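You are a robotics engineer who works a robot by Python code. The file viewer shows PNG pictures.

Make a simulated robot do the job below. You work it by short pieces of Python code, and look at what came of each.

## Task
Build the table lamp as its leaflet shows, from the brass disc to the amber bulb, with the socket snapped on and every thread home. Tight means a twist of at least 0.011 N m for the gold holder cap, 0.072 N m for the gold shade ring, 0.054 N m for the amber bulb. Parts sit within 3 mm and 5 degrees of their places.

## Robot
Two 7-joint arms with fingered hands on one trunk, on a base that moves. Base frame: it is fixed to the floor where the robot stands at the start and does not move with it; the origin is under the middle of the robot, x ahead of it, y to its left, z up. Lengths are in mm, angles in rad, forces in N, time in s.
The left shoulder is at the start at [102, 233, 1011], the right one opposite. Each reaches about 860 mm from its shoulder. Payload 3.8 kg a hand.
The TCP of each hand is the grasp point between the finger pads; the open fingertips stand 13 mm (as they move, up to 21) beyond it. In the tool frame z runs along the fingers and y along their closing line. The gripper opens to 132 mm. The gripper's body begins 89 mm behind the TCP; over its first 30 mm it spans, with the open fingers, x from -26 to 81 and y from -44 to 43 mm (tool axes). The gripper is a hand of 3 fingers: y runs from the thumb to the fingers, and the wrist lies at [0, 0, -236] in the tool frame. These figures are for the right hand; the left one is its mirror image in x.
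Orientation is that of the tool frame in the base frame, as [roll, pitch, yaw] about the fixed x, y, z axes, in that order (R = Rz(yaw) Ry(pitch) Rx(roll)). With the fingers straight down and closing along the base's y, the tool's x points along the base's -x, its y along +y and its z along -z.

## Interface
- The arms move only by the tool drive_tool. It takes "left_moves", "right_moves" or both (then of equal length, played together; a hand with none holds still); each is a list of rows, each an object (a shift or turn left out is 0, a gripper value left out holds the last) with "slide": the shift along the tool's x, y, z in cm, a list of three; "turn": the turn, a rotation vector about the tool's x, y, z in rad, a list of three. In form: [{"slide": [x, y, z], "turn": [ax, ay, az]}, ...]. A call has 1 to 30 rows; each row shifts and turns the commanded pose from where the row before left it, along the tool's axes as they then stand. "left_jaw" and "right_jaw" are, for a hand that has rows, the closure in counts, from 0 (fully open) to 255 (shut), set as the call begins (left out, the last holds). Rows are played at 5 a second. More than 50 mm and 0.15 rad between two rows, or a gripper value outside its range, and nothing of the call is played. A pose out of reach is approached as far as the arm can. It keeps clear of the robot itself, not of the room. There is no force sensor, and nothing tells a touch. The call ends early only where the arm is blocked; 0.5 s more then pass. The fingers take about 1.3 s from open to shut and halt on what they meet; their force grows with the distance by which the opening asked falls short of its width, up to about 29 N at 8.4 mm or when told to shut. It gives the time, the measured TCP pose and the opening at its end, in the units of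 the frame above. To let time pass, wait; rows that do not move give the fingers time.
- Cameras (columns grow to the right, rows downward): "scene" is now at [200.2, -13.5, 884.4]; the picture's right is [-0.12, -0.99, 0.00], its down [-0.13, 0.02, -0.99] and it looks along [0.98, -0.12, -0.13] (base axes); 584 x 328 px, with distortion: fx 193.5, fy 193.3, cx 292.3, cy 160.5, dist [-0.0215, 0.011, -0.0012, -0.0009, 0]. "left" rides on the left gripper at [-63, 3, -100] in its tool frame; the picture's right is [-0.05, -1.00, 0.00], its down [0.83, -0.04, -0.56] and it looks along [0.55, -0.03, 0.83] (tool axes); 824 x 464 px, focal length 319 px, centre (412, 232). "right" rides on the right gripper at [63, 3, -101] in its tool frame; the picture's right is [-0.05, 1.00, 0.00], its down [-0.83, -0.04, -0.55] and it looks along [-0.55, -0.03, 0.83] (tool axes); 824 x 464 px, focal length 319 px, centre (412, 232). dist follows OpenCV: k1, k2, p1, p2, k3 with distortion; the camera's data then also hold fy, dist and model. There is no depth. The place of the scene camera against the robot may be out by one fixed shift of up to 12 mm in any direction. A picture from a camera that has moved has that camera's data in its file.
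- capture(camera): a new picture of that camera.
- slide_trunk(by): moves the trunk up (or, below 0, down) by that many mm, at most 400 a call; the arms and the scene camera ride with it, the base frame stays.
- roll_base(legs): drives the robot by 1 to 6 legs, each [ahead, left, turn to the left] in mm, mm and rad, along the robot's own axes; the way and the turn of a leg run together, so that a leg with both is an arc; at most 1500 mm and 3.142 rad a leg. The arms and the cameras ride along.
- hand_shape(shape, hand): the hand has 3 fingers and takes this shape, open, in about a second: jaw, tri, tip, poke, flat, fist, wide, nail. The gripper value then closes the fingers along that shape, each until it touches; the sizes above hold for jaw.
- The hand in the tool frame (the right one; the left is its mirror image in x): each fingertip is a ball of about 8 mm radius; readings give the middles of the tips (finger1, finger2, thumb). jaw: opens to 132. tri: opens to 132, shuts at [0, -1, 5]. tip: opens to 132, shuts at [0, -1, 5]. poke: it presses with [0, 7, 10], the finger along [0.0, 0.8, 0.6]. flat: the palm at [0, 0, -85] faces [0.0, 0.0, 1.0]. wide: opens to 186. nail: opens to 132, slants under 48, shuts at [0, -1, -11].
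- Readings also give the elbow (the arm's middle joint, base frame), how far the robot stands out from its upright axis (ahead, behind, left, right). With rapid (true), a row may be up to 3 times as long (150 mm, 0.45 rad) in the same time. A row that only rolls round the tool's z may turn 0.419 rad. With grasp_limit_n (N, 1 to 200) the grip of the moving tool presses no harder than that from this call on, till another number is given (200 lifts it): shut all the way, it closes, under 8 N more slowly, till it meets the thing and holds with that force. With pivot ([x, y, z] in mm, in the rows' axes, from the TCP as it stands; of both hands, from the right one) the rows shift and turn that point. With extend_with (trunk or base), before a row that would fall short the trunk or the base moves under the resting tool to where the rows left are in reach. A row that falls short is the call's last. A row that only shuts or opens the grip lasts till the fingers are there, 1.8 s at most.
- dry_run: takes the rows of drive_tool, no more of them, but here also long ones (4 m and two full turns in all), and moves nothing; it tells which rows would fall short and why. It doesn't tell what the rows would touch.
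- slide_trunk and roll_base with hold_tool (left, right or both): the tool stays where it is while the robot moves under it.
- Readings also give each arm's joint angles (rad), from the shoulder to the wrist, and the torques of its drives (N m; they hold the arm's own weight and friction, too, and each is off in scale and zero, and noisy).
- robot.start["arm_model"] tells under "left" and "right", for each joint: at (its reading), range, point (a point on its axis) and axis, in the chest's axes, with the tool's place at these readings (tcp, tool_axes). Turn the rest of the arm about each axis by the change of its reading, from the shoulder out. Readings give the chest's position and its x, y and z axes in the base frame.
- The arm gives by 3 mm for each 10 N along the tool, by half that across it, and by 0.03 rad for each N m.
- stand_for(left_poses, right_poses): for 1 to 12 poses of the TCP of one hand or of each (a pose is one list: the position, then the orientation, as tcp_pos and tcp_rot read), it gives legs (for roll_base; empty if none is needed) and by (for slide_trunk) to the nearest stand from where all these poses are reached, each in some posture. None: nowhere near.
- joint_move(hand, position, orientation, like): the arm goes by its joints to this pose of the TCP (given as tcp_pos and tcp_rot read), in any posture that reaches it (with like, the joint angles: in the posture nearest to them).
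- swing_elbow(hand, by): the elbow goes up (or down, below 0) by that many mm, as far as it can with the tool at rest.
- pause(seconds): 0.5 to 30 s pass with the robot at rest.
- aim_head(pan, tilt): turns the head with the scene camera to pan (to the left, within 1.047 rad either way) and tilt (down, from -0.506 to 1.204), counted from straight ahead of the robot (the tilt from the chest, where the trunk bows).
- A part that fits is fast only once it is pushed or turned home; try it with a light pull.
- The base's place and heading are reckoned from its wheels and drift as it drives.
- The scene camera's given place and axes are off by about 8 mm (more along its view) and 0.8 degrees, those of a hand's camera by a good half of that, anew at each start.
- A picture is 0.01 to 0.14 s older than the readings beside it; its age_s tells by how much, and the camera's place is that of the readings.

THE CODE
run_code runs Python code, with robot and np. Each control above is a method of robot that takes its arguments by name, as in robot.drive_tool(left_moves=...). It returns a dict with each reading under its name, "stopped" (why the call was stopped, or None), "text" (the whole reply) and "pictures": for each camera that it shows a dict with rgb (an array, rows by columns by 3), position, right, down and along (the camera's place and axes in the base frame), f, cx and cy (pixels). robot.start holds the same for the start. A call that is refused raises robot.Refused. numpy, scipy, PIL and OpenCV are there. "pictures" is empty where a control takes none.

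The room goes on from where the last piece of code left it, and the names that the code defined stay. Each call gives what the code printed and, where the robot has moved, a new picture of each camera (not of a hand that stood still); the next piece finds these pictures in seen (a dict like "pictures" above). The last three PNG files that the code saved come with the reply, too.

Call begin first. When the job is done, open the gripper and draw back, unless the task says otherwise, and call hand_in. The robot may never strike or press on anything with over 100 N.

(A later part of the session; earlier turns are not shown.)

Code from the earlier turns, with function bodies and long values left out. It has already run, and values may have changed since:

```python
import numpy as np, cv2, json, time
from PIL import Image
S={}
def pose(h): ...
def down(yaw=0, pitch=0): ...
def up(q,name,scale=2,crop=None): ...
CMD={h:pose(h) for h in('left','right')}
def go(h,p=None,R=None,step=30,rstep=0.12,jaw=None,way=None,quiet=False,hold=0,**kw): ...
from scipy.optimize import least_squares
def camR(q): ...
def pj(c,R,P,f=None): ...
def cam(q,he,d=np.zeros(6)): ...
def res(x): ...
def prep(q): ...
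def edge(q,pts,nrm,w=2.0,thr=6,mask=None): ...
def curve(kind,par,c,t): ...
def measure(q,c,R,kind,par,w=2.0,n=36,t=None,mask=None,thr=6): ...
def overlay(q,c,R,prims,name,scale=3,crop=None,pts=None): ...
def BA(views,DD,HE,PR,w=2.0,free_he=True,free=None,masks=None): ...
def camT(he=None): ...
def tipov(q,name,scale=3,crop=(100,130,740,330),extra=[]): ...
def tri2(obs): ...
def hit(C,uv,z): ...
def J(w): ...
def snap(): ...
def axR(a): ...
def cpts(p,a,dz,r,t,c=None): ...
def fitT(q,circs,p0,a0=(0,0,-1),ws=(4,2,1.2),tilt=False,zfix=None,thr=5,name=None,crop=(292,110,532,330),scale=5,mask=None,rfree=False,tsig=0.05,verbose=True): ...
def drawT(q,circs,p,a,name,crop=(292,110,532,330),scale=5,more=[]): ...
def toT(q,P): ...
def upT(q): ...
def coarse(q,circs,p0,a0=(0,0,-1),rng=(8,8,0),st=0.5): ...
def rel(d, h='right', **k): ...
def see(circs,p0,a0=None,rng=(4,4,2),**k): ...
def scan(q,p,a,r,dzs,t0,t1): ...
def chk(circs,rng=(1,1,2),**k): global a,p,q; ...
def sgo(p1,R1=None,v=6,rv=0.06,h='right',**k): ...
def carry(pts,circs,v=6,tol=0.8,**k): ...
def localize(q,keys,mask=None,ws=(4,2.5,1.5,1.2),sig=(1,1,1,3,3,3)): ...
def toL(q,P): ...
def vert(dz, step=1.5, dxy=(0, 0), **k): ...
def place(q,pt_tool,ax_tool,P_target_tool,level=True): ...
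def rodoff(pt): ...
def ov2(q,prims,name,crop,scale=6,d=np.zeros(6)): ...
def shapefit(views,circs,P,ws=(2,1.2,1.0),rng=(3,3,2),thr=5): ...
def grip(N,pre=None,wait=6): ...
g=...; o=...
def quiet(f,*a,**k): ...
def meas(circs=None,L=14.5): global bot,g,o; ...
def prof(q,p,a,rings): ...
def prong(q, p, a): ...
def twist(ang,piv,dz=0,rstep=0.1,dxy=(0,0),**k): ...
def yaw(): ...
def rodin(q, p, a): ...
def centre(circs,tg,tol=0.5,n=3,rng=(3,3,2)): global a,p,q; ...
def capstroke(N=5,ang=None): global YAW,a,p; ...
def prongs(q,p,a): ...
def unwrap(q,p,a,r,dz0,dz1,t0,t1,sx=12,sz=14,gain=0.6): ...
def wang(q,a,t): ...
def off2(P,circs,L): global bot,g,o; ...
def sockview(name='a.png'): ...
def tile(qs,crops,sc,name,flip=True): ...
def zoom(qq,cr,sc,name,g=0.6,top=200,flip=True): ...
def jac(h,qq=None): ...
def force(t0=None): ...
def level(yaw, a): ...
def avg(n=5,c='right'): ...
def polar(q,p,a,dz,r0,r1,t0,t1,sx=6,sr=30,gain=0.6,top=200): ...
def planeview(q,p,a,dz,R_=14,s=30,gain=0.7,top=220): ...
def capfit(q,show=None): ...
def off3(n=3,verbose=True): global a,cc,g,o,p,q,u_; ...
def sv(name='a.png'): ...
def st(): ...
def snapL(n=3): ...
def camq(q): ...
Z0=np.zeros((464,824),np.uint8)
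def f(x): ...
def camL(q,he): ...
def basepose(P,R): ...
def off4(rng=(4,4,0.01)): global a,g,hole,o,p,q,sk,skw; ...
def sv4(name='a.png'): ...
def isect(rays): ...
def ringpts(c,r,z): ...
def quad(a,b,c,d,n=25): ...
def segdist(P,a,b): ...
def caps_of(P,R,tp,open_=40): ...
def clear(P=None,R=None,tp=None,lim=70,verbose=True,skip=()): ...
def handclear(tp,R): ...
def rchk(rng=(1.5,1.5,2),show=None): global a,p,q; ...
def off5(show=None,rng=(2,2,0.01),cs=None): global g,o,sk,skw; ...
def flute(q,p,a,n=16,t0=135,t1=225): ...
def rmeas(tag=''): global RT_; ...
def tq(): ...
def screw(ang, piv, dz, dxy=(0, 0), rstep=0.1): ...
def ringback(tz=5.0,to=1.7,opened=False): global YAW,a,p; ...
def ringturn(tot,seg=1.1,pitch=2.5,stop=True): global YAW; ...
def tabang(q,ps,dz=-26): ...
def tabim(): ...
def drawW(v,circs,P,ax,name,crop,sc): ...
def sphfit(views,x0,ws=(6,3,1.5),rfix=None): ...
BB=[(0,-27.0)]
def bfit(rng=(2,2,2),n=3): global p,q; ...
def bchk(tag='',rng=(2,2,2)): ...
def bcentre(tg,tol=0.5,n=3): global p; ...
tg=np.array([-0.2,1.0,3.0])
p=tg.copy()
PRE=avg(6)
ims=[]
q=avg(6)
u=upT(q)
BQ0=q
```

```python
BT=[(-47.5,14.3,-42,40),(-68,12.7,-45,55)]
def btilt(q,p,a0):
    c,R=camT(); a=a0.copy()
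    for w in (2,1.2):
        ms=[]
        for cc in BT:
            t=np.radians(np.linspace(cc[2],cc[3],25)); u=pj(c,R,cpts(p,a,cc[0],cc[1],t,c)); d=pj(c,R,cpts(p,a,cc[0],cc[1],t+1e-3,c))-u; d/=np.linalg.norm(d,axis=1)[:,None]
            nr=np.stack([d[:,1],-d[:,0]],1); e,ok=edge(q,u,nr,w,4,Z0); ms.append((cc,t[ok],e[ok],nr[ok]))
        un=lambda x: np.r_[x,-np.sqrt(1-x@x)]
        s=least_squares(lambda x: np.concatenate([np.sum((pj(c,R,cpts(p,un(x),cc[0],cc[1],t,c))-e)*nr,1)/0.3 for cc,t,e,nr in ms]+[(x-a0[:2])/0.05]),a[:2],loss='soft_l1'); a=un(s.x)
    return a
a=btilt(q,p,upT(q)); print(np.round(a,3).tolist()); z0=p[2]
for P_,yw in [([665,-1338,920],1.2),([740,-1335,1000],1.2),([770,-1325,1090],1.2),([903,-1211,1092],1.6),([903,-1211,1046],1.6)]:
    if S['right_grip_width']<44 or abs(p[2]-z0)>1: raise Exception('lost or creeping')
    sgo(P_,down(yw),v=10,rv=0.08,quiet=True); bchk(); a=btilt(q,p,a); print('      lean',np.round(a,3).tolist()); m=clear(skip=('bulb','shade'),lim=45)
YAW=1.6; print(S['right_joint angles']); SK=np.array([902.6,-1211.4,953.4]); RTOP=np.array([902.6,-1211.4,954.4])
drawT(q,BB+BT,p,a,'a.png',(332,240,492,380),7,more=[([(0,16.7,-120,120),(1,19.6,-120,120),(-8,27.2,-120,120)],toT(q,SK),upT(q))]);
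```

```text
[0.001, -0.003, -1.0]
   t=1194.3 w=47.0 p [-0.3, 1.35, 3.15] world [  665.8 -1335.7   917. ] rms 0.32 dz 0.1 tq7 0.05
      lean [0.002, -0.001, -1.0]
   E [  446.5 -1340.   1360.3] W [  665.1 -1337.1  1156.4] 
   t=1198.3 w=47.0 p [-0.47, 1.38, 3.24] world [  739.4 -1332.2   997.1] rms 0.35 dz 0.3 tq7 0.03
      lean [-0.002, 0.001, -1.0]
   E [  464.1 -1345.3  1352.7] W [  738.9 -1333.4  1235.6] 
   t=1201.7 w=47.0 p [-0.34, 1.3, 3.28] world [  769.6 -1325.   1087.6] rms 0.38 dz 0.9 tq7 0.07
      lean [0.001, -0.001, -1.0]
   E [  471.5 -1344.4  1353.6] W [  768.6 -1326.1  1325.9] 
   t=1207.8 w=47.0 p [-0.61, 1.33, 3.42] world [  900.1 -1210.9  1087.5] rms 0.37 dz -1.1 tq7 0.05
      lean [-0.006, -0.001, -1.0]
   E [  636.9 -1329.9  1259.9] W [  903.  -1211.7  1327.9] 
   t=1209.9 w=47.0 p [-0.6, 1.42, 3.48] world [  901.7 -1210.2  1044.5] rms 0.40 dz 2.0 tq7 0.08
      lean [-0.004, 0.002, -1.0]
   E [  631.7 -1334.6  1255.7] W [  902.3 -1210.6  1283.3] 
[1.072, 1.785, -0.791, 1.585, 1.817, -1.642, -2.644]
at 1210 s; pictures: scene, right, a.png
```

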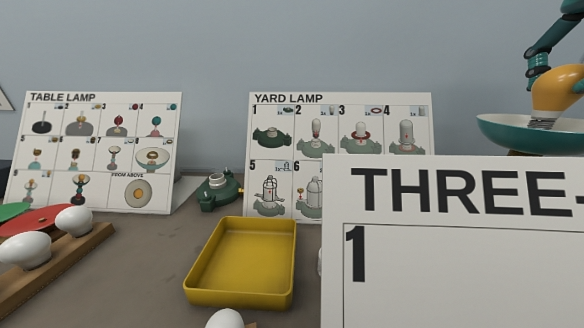

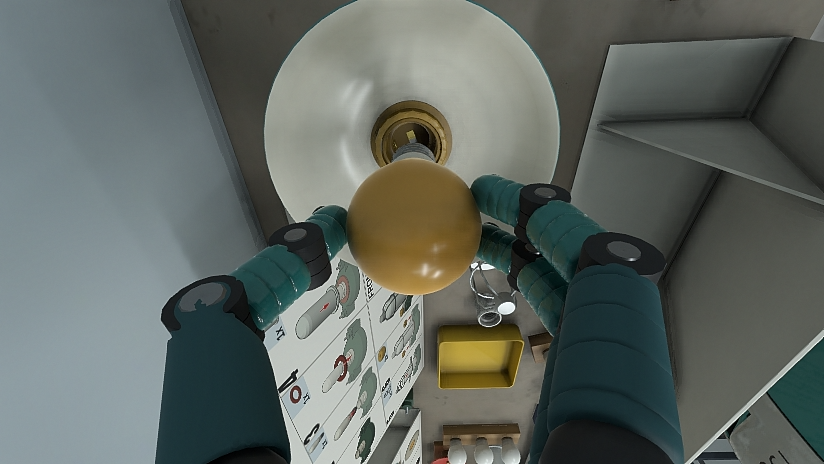

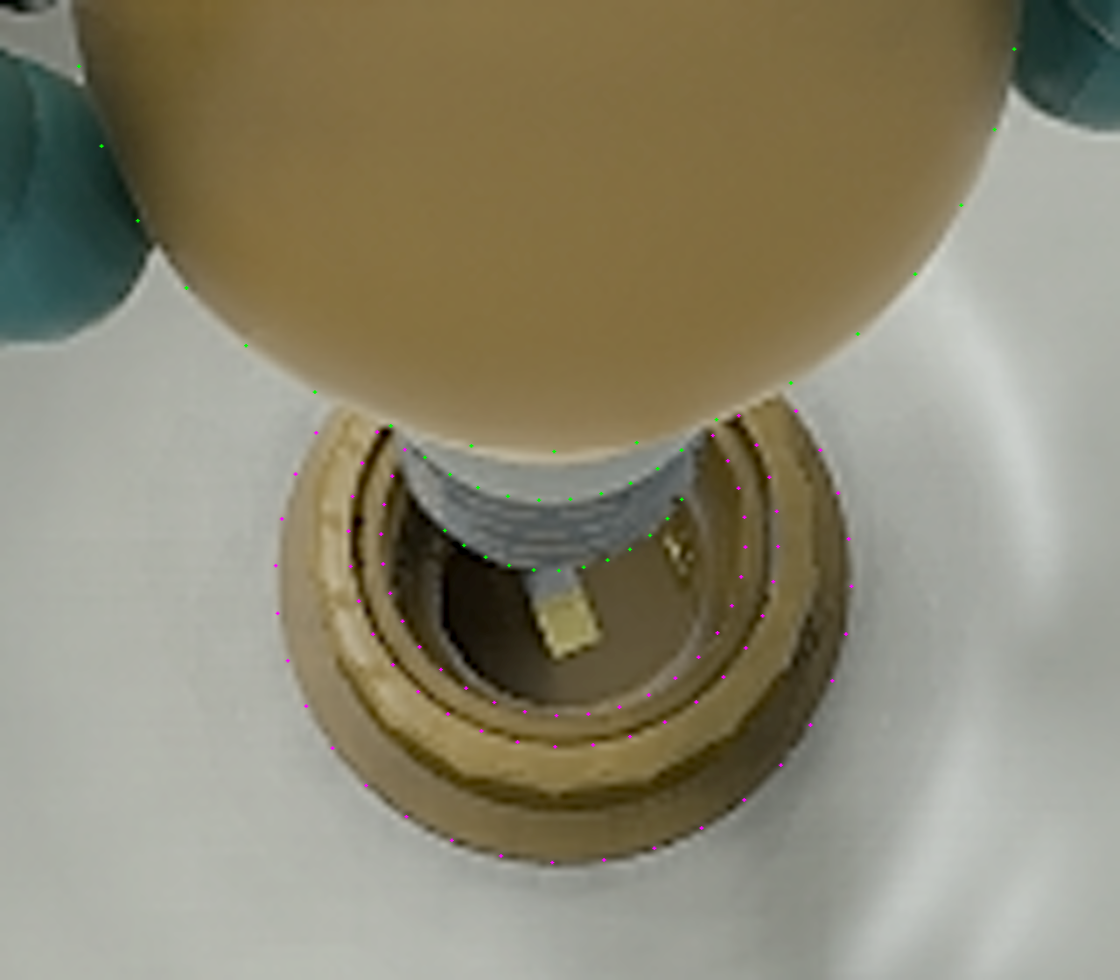

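```python
FL=[(-8.0,27.25,-95,95)]
def off6(show=None,tag=''):
    global a,o,g,sk,skw,dzv
    bfit((1,1,1)); u=upT(q)
    s0=toT(q,SK); s1=coarse(q,FL,s0,u,(2,2,0.01)); sk,_=fitT(q,FL,s1,u,ws=(1.5,1.0),zfix=s0[2],thr=4,verbose=False); skw=q['tp']+q['tR']@sk
    if (sk-p)[2]>72: a=btilt(q,p,a)
    d=sk-(p-68*a); o=d-u*(d@u); g=-d@u; d2=sk-p; o2=d2-u*(d2@u); dzv=pose('right')[0][2]-CMD['right'][0][2]
    print('  %s t=%.1f off'%(tag,S['time_s']),np.round(o[:2],2).tolist(),'glass off',np.round(o2[:2],2).tolist(),'screw end above mouth %.1f'%g,'socket',skw[:2],'p',np.round(p,2).tolist(),'lean',np.round((a-u)[:2],3).tolist(),'w',S['right_grip_width'],'dz %.1f'%dzv,'tq7',S['right_joint torques'][6])
    if show: drawT(q,BB+BT,p,a,show,(332,240,492,380),7,more=[(FL+[(0,16.7,-120,120)],sk,u)])
off6()
for st in (6,6,4,3,3,2,2,2,1.5,1.5,1.5,1.5,1.5,1.5):
    vert(-st,step=2,dxy=np.clip(o[:2]*0.6,-1,1),quiet=True,hold=1); off6(); SK[:2]=0.6*SK[:2]+0.4*skw[:2]
    if dzv>2.2 and g<0 or p[2]<2.3: break
off6('a.png')
```

```text
t=1209.9 off [1.46, -1.01] glass off [1.4, -0.93] screw end above mouth 23.1 socket [  902.6 -1211.5] p [-0.59, 1.42, 3.47] lean [0.001, -0.001] w 47.0 dz 2.0 tq7 0.08
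   t=1211.0 off [0.1, 0.17] glass off [0.18, 0.35] screw end above mouth 14.8 socket [  902.4 -1210.7] p [-0.81, 1.37, 3.9] lean [-0.001, -0.003] w 47.0 dz 0.1 tq7 0.06
   t=1212.1 off [0.05, 0.6] glass off [-0.07, 0.61] screw end above mouth 8.5 socket [  903.1 -1212.8] p [-0.62, 1.5, 3.71] lean [0.002, -0.0] w 47.0 dz -0.4 tq7 0.07
   t=1213.0 off [0.23, 0.64] glass off [0.12, 0.77] screw end above mouth 4.8 socket [  902.9 -1212.1] p [-0.57, 1.45, 3.51] lean [0.002, -0.002] w 47.0 dz -0.3 tq7 0.06
   t=1213.7 off [0.04, 0.66] glass off [-0.08, 0.8] screw end above mouth 2.2 socket [  903.3 -1211.8] p [-0.44, 1.46, 3.34] lean [0.002, -0.002] w 47.0 dz -0.1 tq7 0.06
   t=1214.5 off [-0.53, -0.4] glass off [-0.65, -0.26] screw end above mouth 0.7 socket [  902.9 -1211.5] p [-0.29, 1.52, 3.21] lean [0.002, -0.002] w 47.0 dz 1.3 tq7 0.04
   t=1215.3 off [0.04, 0.55] glass off [-0.08, 0.68] screw end above mouth -2.7 socket [  902.8 -1211.9] p [-0.29, 1.5, 3.18] lean [0.002, -0.002] w 47.0 dz -0.1 tq7 0.06
   t=1216.0 off [-0.12, 0.07] glass off [-0.24, 0.2] screw end above mouth -4.2 socket [  901.8 -1210.7] p [-0.17, 1.47, 3.05] lean [0.002, -0.002] w 47.0 dz 0.2 tq7 0.06
   t=1216.7 off [1.21, 0.43] glass off [1.09, 0.56] screw end above mouth -6.0 socket [  902.9 -1212.8] p [-0.6, 1.45, 3.48] lean [0.002, -0.002] w 47.0 dz 0.9 tq7 0.04
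   t=1217.3 off [-1.16, -0.19] glass off [-1.28, -0.05] screw end above mouth -6.9 socket [  901.5 -1211.2] p [-0.11, 1.66, 3.15] lean [0.002, -0.002] w 47.0 dz 1.2 tq7 0.03
   t=1217.7 off [-1.04, -0.2] glass off [-1.15, -0.07] screw end above mouth -7.0 socket [  901.3 -1210.9] p [-0.03, 1.66, 2.94] lean [0.002, -0.002] w 47.0 dz 2.3 tq7 0.11
   t=1217.7 off [-1.03, -0.21] glass off [-1.15, -0.07] screw end above mouth -7.1 socket [  901.3 -1210.9] p [-0.04, 1.67, 2.96] lean [0.002, -0.002] w 47.0 dz 2.3 tq7 0.11
at 1218 s; pictures: scene, right, a.png
```

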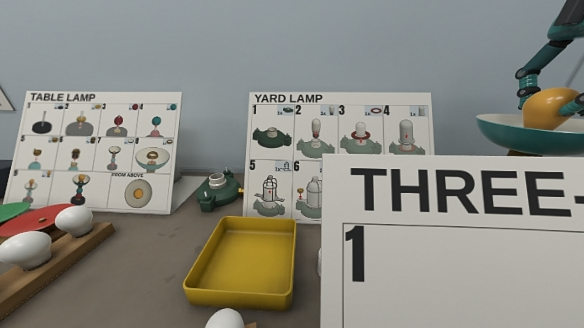

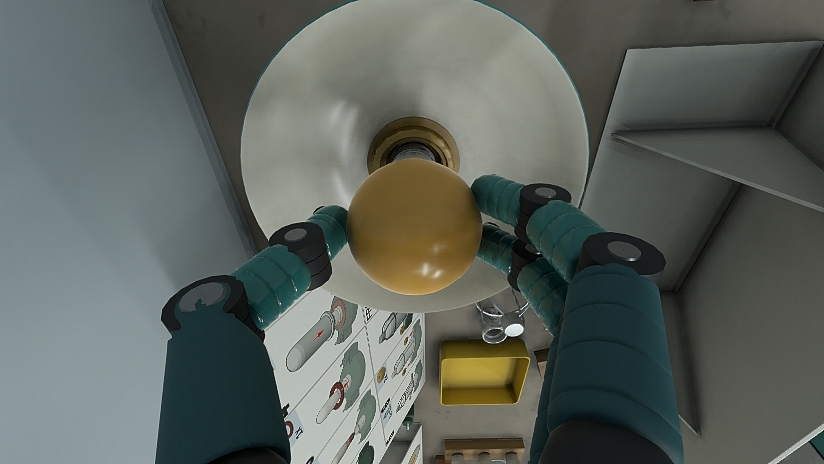

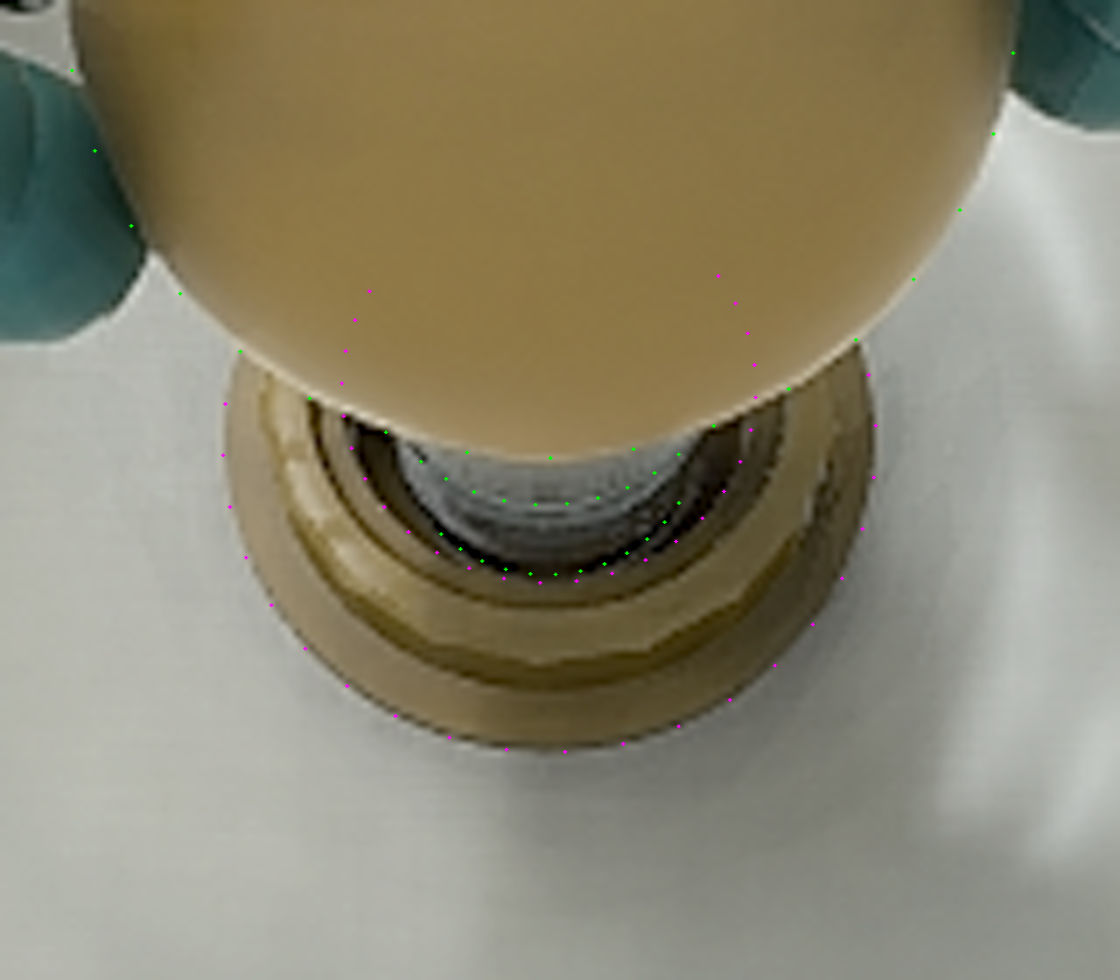

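```python
RIM=[(0,79.7,-70,-20),(0,79.7,20,70)]
def bmeas(tag='',show=None):
    global o2,hb,sk,dzv
    bfit((1,1,1)); u=upT(q)
    r0=coarse(q,RIM,toT(q,SK+[0,0,33]),u,(2,2,2)); r1,_=fitT(q,RIM,r0,u,ws=(2,1.2),thr=5,verbose=False)
    s0=toT(q,SK); s1=coarse(q,FL,s0,u,(2,2,0.01)); sk,_=fitT(q,FL,s1,u,ws=(1.5,1.0),zfix=s0[2],thr=4,verbose=False)
    d2=sk-p; o2=d2-u*(d2@u); hb=-d2@u; dzv=pose('right')[0][2]-CMD['right'][0][2]
    print('  %s t=%.1f yaw %.2f'%(tag,S['time_s'],YAW),'glass off',np.round(o2[:2],2).tolist(),'height %.1f (by rim %.1f)'%(hb,(p-r1)@u+33),'p',np.round(p,2).tolist(),'w',S['right_grip_width'],'dz %.1f'%dzv,'tq7',S['right_joint torques'][6])
    if show: drawT(q,BB+BT[:1],p,u,show,(332,240,492,380),7,more=[(FL+[(0,16.7,-120,120)],sk,u)])
vert(0,dxy=(-0.9,0),quiet=True,hold=1); bmeas()
for i in range(6):
    screw(-0.9,[p[0],p[1],0],-0.5 if dzv<2.5 else 0,dxy=np.clip(o2[:2]*0.3,-0.4,0.4)); YAW-=0.9; bmeas()
    if S['right_joint torques'][6]>0.16 or np.linalg.norm(o2)>3: print('resistance'); break
bmeas(show='a.png')
```

```text
t=1218.2 yaw 1.60 glass off [-0.88, -0.1] height 60.1 (by rim 60.2) p [0.16, 1.62, 2.75] w 47.0 dz 1.2 tq7 0.08
   t=1220.4 yaw 0.70 glass off [-0.16, -0.49] height 60.1 (by rim 58.6) p [-0.2, 1.29, 3.39] w 47.0 dz 2.3 tq7 0.09
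   t=1222.6 yaw -0.20 glass off [-0.1, -0.51] height 57.9 (by rim 57.4) p [-0.41, 1.32, 3.36] w 47.0 dz 0.6 tq7 0.09
   t=1224.7 yaw -1.10 glass off [0.13, -0.68] height 57.9 (by rim 56.8) p [-0.36, 1.42, 3.34] w 47.0 dz 0.9 tq7 0.1
   t=1226.8 yaw -2.00 glass off [-0.56, -0.29] height 56.9 (by rim 56.8) p [-0.37, 1.54, 3.61] w 47.0 dz 0.7 tq7 0.1
   t=1228.9 yaw -2.90 glass off [-0.69, -0.32] height 57.5 (by rim 57.5) p [-0.26, 1.29, 2.56] w 47.0 dz 0.7 tq7 0.1
   t=1231.0 yaw -3.80 glass off [-0.32, -0.01] height 56.6 (by rim 56.9) p [-0.14, 1.41, 2.5] w 47.0 dz 0.2 tq7 0.07
   t=1231.0 yaw -3.80 glass off [-0.28, -0.02] height 56.6 (by rim 56.8) p [-0.17, 1.42, 2.53] w 47.0 dz 0.2 tq7 0.07
at 1231 s; pictures: scene, right, a.png
```

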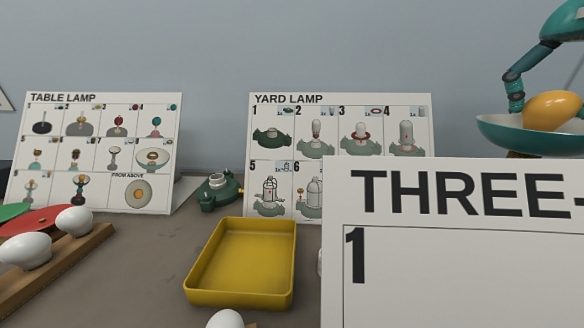

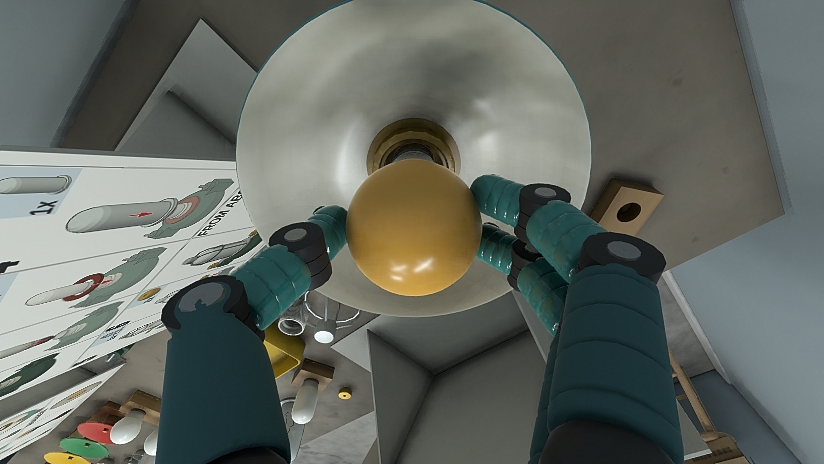

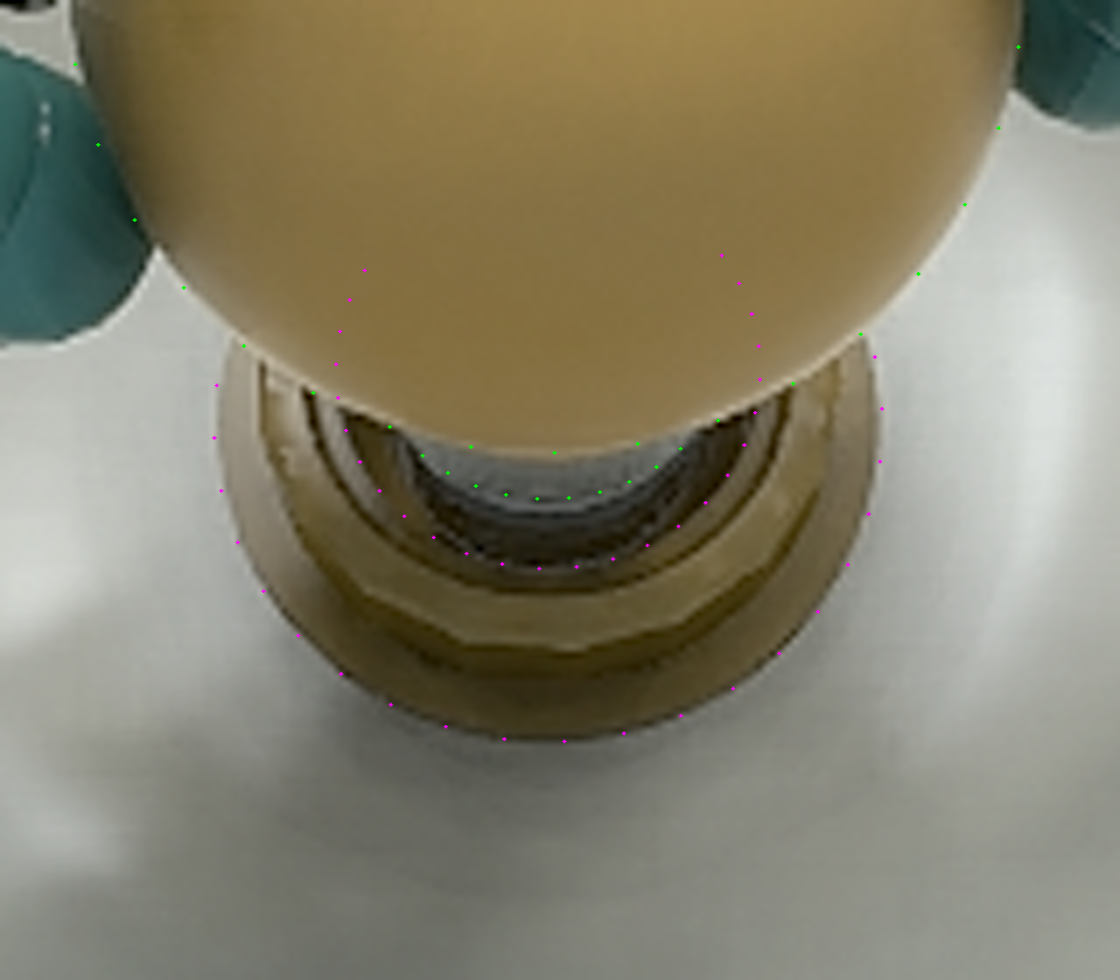

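```python
for dz in (1.5,1.5):
    vert(dz,quiet=True,hold=1); bmeas('pull'); print('     ',tq())
vert(-3,quiet=True,hold=1); bmeas('back')
```

```text
pull t=1231.4 yaw -3.80 glass off [0.05, -0.19] height 56.2 (by rim 56.7) p [-0.29, 1.38, 2.96] w 47.0 dz -1.2 tq7 0.07
      [-0.4  0.4  0.4]
  pull t=1231.9 yaw -3.80 glass off [-0.75, 0.03] height 58.8 (by rim 57.1) p [-0.33, 1.39, 3.13] w 47.0 dz 0.0 tq7 0.08
      [ 0.  -0.3  2.4]
  back t=1232.7 yaw -3.80 glass off [-0.82, 0.02] height 57.9 (by rim 57.0) p [-0.2, 1.44, 2.69] w 47.0 dz 1.7 tq7 0.03
at 1233 s; pictures: scene
```

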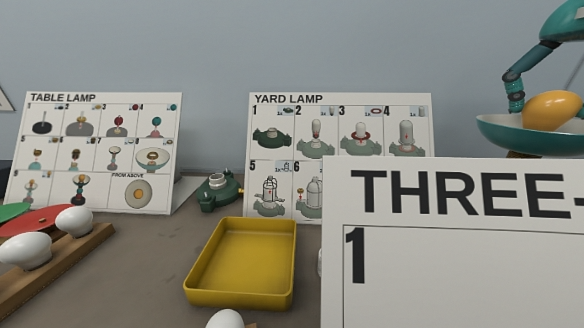

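```python
def bulbback(to=1.7):
    global YAW,p
    go('right',jaw=J(68),grasp_limit_n=200,quiet=True,hold=2); bfit((3,3,3)); bmeas('open')
    screw(to-YAW,[p[0],p[1],0],0,rstep=0.14); YAW=to
    bcentre(np.array([-0.3,1.3,3.2]),tol=0.6)
def bulbturn(tot,seg=0.9,lim=0.16):
    global YAW
    bmeas('start'); n=int(np.ceil(tot/seg))
    for i in range(n):
        screw(-tot/n,[p[0],p[1],0],-3.63*tot/n/6.283); YAW-=tot/n; bmeas()
        if S['right_joint torques'][6]>lim or np.linalg.norm(o2)>3: print('  resistance'); return False
    return True
bulbback(); grip(4,pre=60); bulbturn(5.45); bmeas(show='a.png')
```

```text
open t=1234.3 yaw -3.80 glass off [-0.97, -0.03] height 56.6 (by rim 57.2) p [0.59, 1.5, 1.73] w 66.5 dz -0.6 tq7 0.06
  centred [0.19, 1.41, 3.68]
  grip 46.4 [[11.8, 30.5, 4.7], [-12.7, 31.0, 4.2], [-0.3, -31.6, 3.7]]
  start t=1248.0 yaw 1.70 glass off [-0.82, 0.12] height 56.0 (by rim 57.3) p [0.61, 1.13, 2.79] w 46.4 dz -0.5 tq7 0.08
   t=1250.0 yaw 0.92 glass off [-0.94, 0.48] height 56.3 (by rim 56.0) p [0.26, 1.49, 3.75] w 45.9 dz 1.1 tq7 0.09
   t=1251.8 yaw 0.14 glass off [-0.62, 0.32] height 55.1 (by rim 54.7) p [0.61, 1.68, 3.77] w 46.3 dz 0.5 tq7 0.09
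   t=1253.9 yaw -0.64 glass off [-0.42, 0.38] height 55.9 (by rim 54.3) p [0.51, 1.54, 3.24] w 46.3 dz 1.1 tq7 0.04
   t=1255.9 yaw -1.41 glass off [0.1, 0.33] height 56.0 (by rim 53.7) p [0.44, 1.66, 3.36] w 46.3 dz 1.8 tq7 0.09
   t=1257.8 yaw -2.19 glass off [-0.01, -0.17] height 54.4 (by rim 53.6) p [0.47, 1.56, 3.34] w 46.3 dz 0.6 tq7 0.1
   t=1259.7 yaw -2.97 glass off [-0.16, -0.29] height 54.1 (by rim 53.7) p [0.58, 1.41, 2.87] w 46.3 dz 0.4 tq7 0.09
   t=1262.3 yaw -3.75 glass off [-0.71, -0.25] height 54.9 (by rim 53.8) p [0.63, 1.35, 2.96] w 46.3 dz 1.7 tq7 0.05
   t=1262.3 yaw -3.75 glass off [-0.71, -0.24] height 54.9 (by rim 53.8) p [0.63, 1.35, 2.95] w 46.3 dz 1.7 tq7 0.05
at 1262 s; pictures: scene, a.png
```

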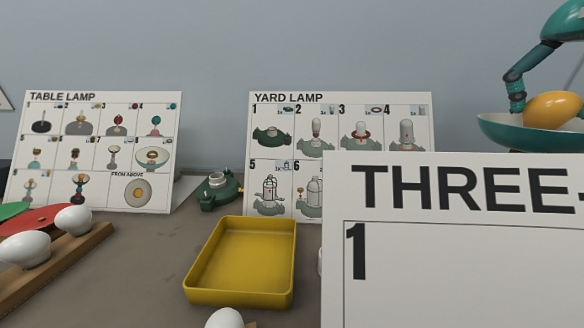

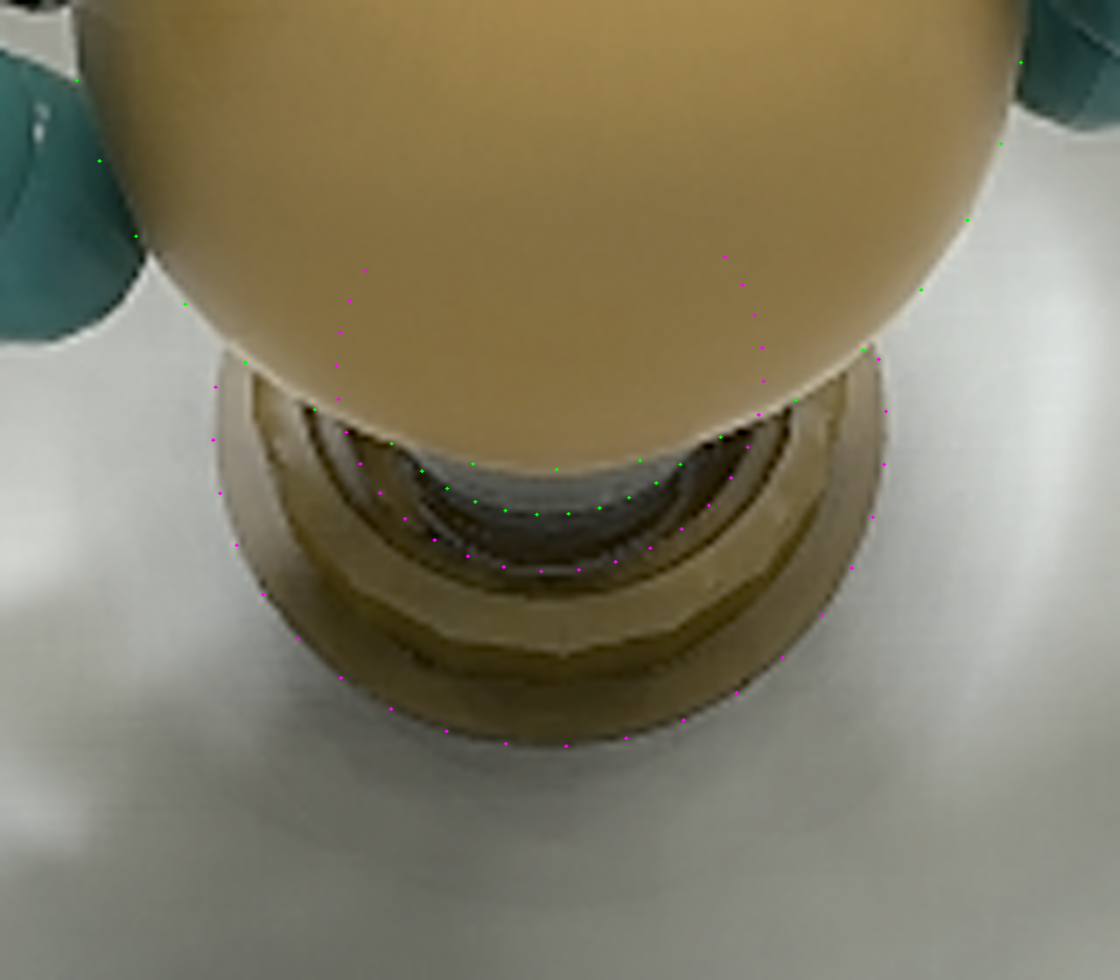

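```python
bulbback(); grip(4,pre=60); free=bulbturn(5.45,seg=0.6,lim=0.145); bmeas(show='a.png')
```

```text
open t=1263.9 yaw -3.75 glass off [-0.82, -0.12] height 53.2 (by rim 53.8) p [1.67, 1.16, 4.15] w 66.7 dz 1.2 tq7 0.06
  centred [-0.25, 1.19, 2.96]
  grip 46.0 [[11.6, 30.4, 4.2], [-11.7, 32.0, 5.1], [0.8, -32.0, 4.1]]
  start t=1276.5 yaw 1.70 glass off [-1.25, -0.26] height 53.6 (by rim 53.9) p [-0.87, 1.44, 2.51] w 46.0 dz 0.4 tq7 0.08
   t=1278.0 yaw 1.15 glass off [-0.87, -0.05] height 52.5 (by rim 52.5) p [-1.13, 1.09, 3.36] w 46.0 dz 0.5 tq7 0.1
   t=1279.6 yaw 0.61 glass off [-0.92, 0.05] height 52.9 (by rim 52.3) p [-1.17, 1.29, 3.66] w 46.0 dz 1.6 tq7 0.08
   t=1281.1 yaw 0.06 glass off [-0.49, 0.1] height 51.5 (by rim 51.3) p [-1.02, 1.39, 4.13] w 45.8 dz 0.9 tq7 0.1
   t=1282.7 yaw -0.48 glass off [0.48, 0.96] height 52.0 (by rim 51.3) p [-0.79, 1.59, 3.75] w 45.7 dz 1.3 tq7 0.05
   t=1284.3 yaw -1.03 glass off [-0.08, 0.05] height 51.3 (by rim 50.6) p [-1.15, 1.65, 4.07] w 45.7 dz 1.3 tq7 0.1
   t=1285.8 yaw -1.57 glass off [-0.21, -0.07] height 51.5 (by rim 50.7) p [-0.91, 1.54, 3.16] w 45.3 dz 0.9 tq7 0.09
   t=1287.4 yaw -2.12 glass off [0.27, -0.54] height 51.2 (by rim 50.1) p [-1.09, 1.51, 3.75] w 45.3 dz 1.5 tq7 0.1
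   t=1289.0 yaw -2.66 glass off [-0.34, -0.17] height 51.2 (by rim 50.7) p [-0.69, 1.11, 2.68] w 45.3 dz 0.7 tq7 0.08
   t=1290.6 yaw -3.21 glass off [-0.1, 0.22] height 50.7 (by rim 50.6) p [-0.83, 1.34, 2.86] w 45.3 dz 0.8 tq7 0.16
  resistance
   t=1290.6 yaw -3.21 glass off [-0.12, 0.22] height 50.7 (by rim 50.6) p [-0.82, 1.34, 2.85] w 45.3 dz 0.8 tq7 0.16
at 1291 s; pictures: scene, right, a.png
```

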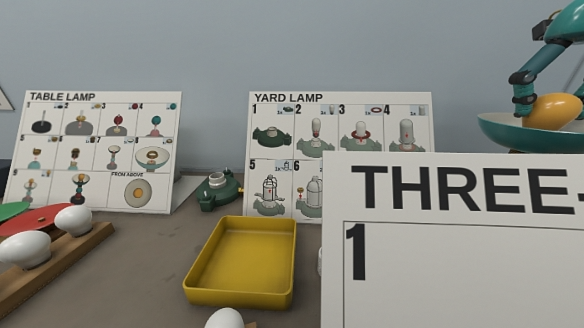

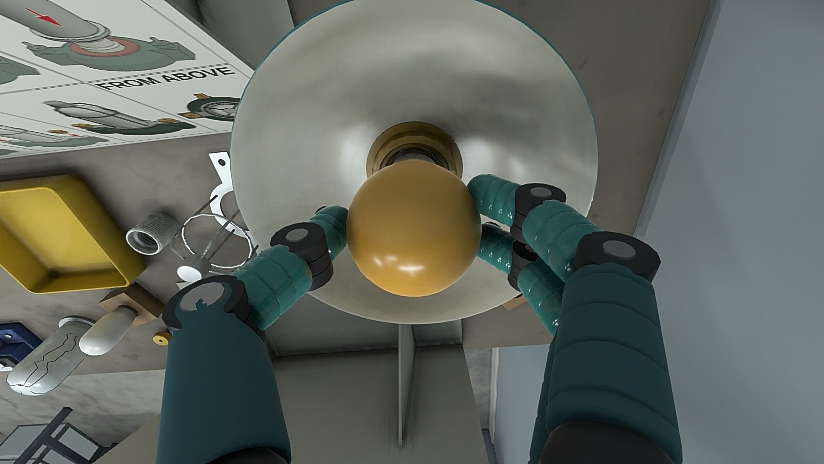

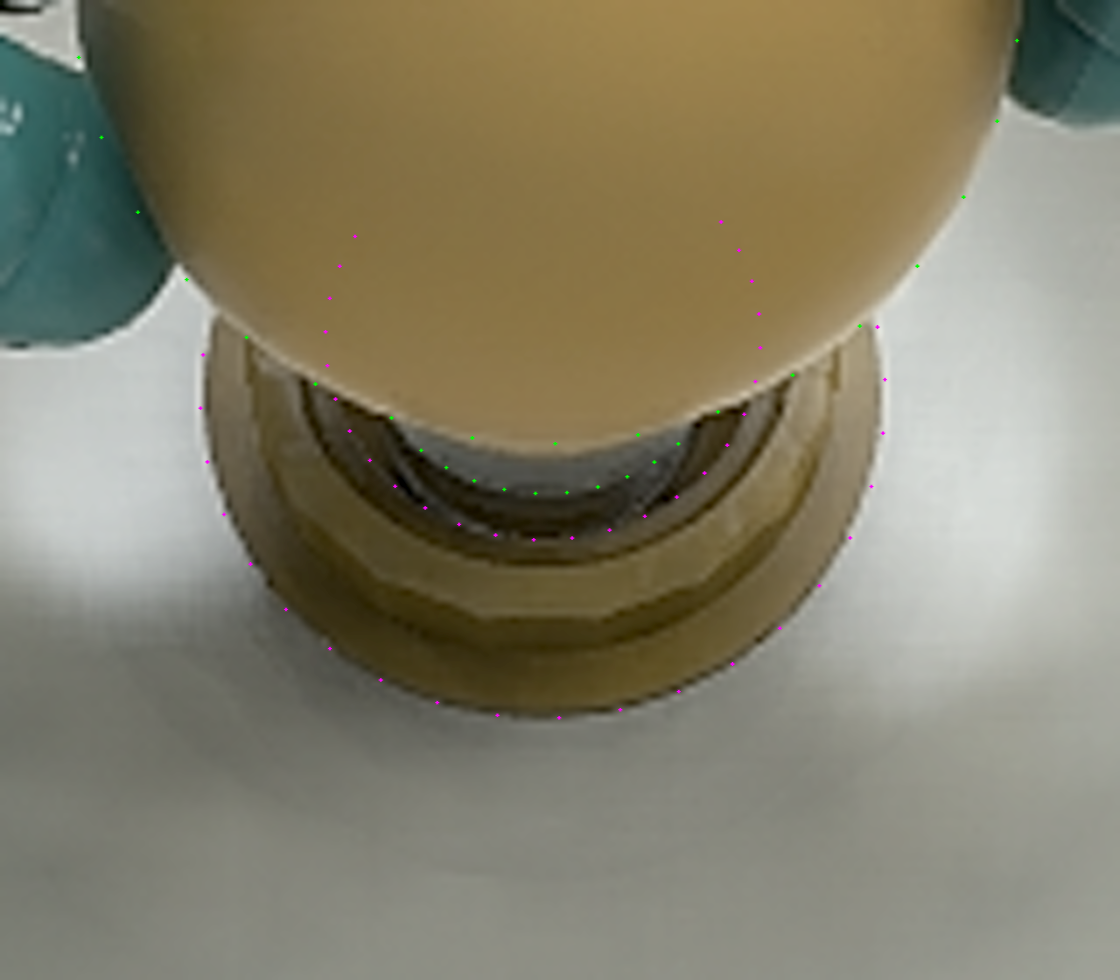

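```python
for i in range(7):
    screw(-0.07,[p[0],p[1],0],0,rstep=0.035); YAW-=0.07; bmeas()
    if S['right_joint torques'][6]>0.24: break
print(S['right_joint angles']); bmeas(show='a.png')
```

```text
t=1291.3 yaw -3.27 glass off [0.34, 0.3] height 50.9 (by rim 50.1) p [-1.08, 1.28, 3.06] w 45.5 dz 1.2 tq7 0.18
   t=1292.0 yaw -3.34 glass off [1.01, 0.1] height 50.7 (by rim 49.8) p [-2.49, 1.32, 3.06] w 45.5 dz 1.0 tq7 0.2
   t=1293.0 yaw -3.41 glass off [1.02, 0.09] height 51.8 (by rim 50.8) p [-3.9, 0.66, 1.84] w 44.7 dz 0.8 tq7 0.11
   t=1293.7 yaw -3.48 glass off [1.6, 0.43] height 52.0 (by rim 51.0) p [-4.75, 0.43, 1.48] w 44.4 dz 0.7 tq7 0.16
   t=1294.3 yaw -3.55 glass off [4.74, 0.16] height 53.2 (by rim 54.7) p [-6.4, 0.18, 1.11] w 43.9 dz 1.5 tq7 0.15
   t=1295.2 yaw -3.62 glass off [5.79, -0.31] height 50.7 (by rim -3.1) p [-6.44, 0.04, 1.59] w 43.9 dz -0.5 tq7 0.13
   t=1295.8 yaw -3.69 glass off [3.87, -0.7] height 51.1 (by rim -1.9) p [-6.22, 0.64, 0.87] w 44.2 dz -0.8 tq7 0.16
[1.075, 1.799, -0.918, 1.628, 1.82, -1.51, 2.648]
   t=1295.8 yaw -3.69 glass off [4.46, -0.82] height 51.1 (by rim -1.9) p [-6.27, 0.62, 0.91] w 44.2 dz -0.8 tq7 0.16
at 1296 s; pictures: scene, right, a.png
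```

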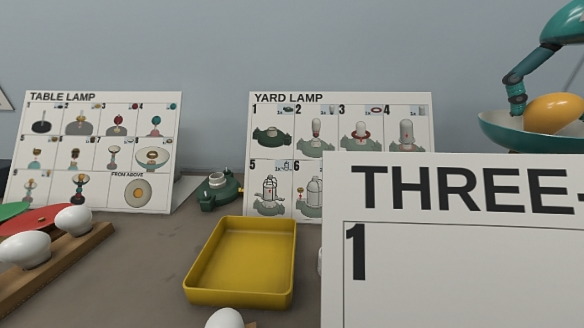

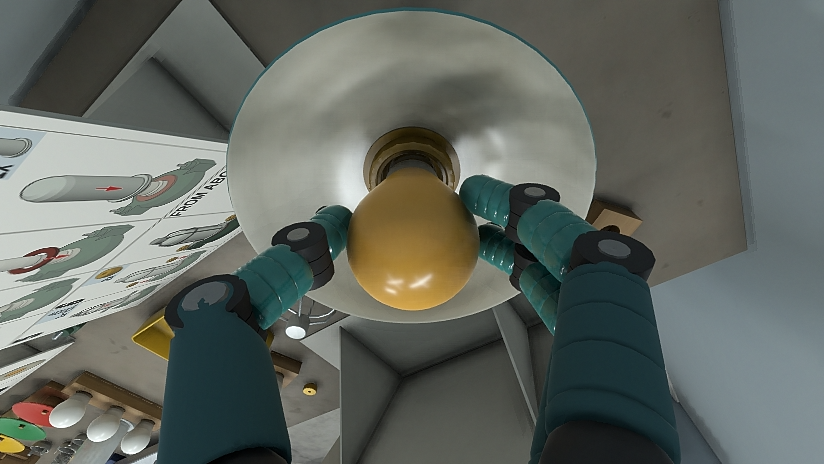

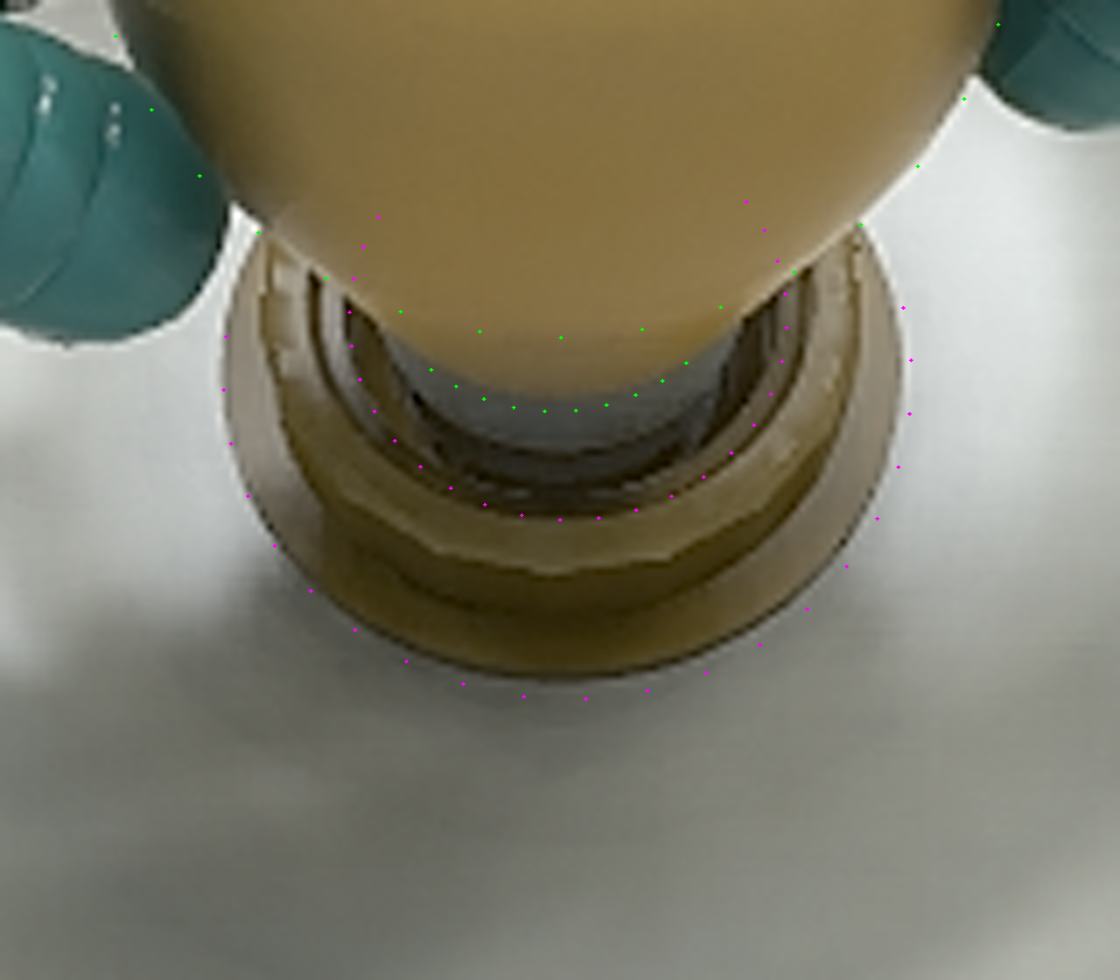

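```python
print(S.keys())
print(pose('right'), YAW)
```

```text
dict_keys(['stopped', 'text', 'time_s', 'left_tcp_pos', 'left_tcp_rot', 'left_grip_width', 'left_shape', 'left_fingertips', 'left_joint angles', 'left_joint torques', 'left_elbow', 'right_tcp_pos', 'right_tcp_rot', 'right_grip_width', 'right_shape', 'right_fingertips', 'right_joint angles', 'right_joint torques', 'right_elbow', 'trunk travel left (down, up)', 'robot x, y, heading', 'stands out', 'chest position', 'chest axes', 'head pan, tilt', "right joints allow a turn about the tool's z of", "left joints allow a turn about the tool's z of"])
(array([  901.3, -1211.1,  1005.4]), array([[ 0.9, -0.5, -0. ],
       [-0.5, -0.9,  0. ],
       [-0. , -0. , -1. ]])) -3.694999999999999
at 1296 s; pictures: none, as the robot has not moved
```

```python
print(CMD['right'][0], S['right_tcp_pos'], S['right_fingertips'], S['right_joint torques'])
bmeas('now','m.png')
up(q,'r.png',2)
from PIL import Image
sc=robot.capture(camera='scene')['pictures']['scene']
Image.fromarray(sc['rgb']).resize((1752,984),Image.BICUBIC).save('s.png')
```

```text
[  901.4 -1212.6  1006.2] [1509.5, 21.1, 1005.4] [[11.7, 27.7, 4.8], [-12.2, 32.4, 5.2], [0.3, -30.6, 3.7]] [7.21, 10.44, 5.14, -1.11, 0.06, 0.02, 0.16]
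  now t=1295.8 yaw -3.69 glass off [4.63, -0.83] height 51.1 (by rim -1.9) p [-6.28, 0.64, 0.91] w 44.2 dz -0.8 tq7 0.16
at 1296 s; pictures: m.png, r.png, s.png
```

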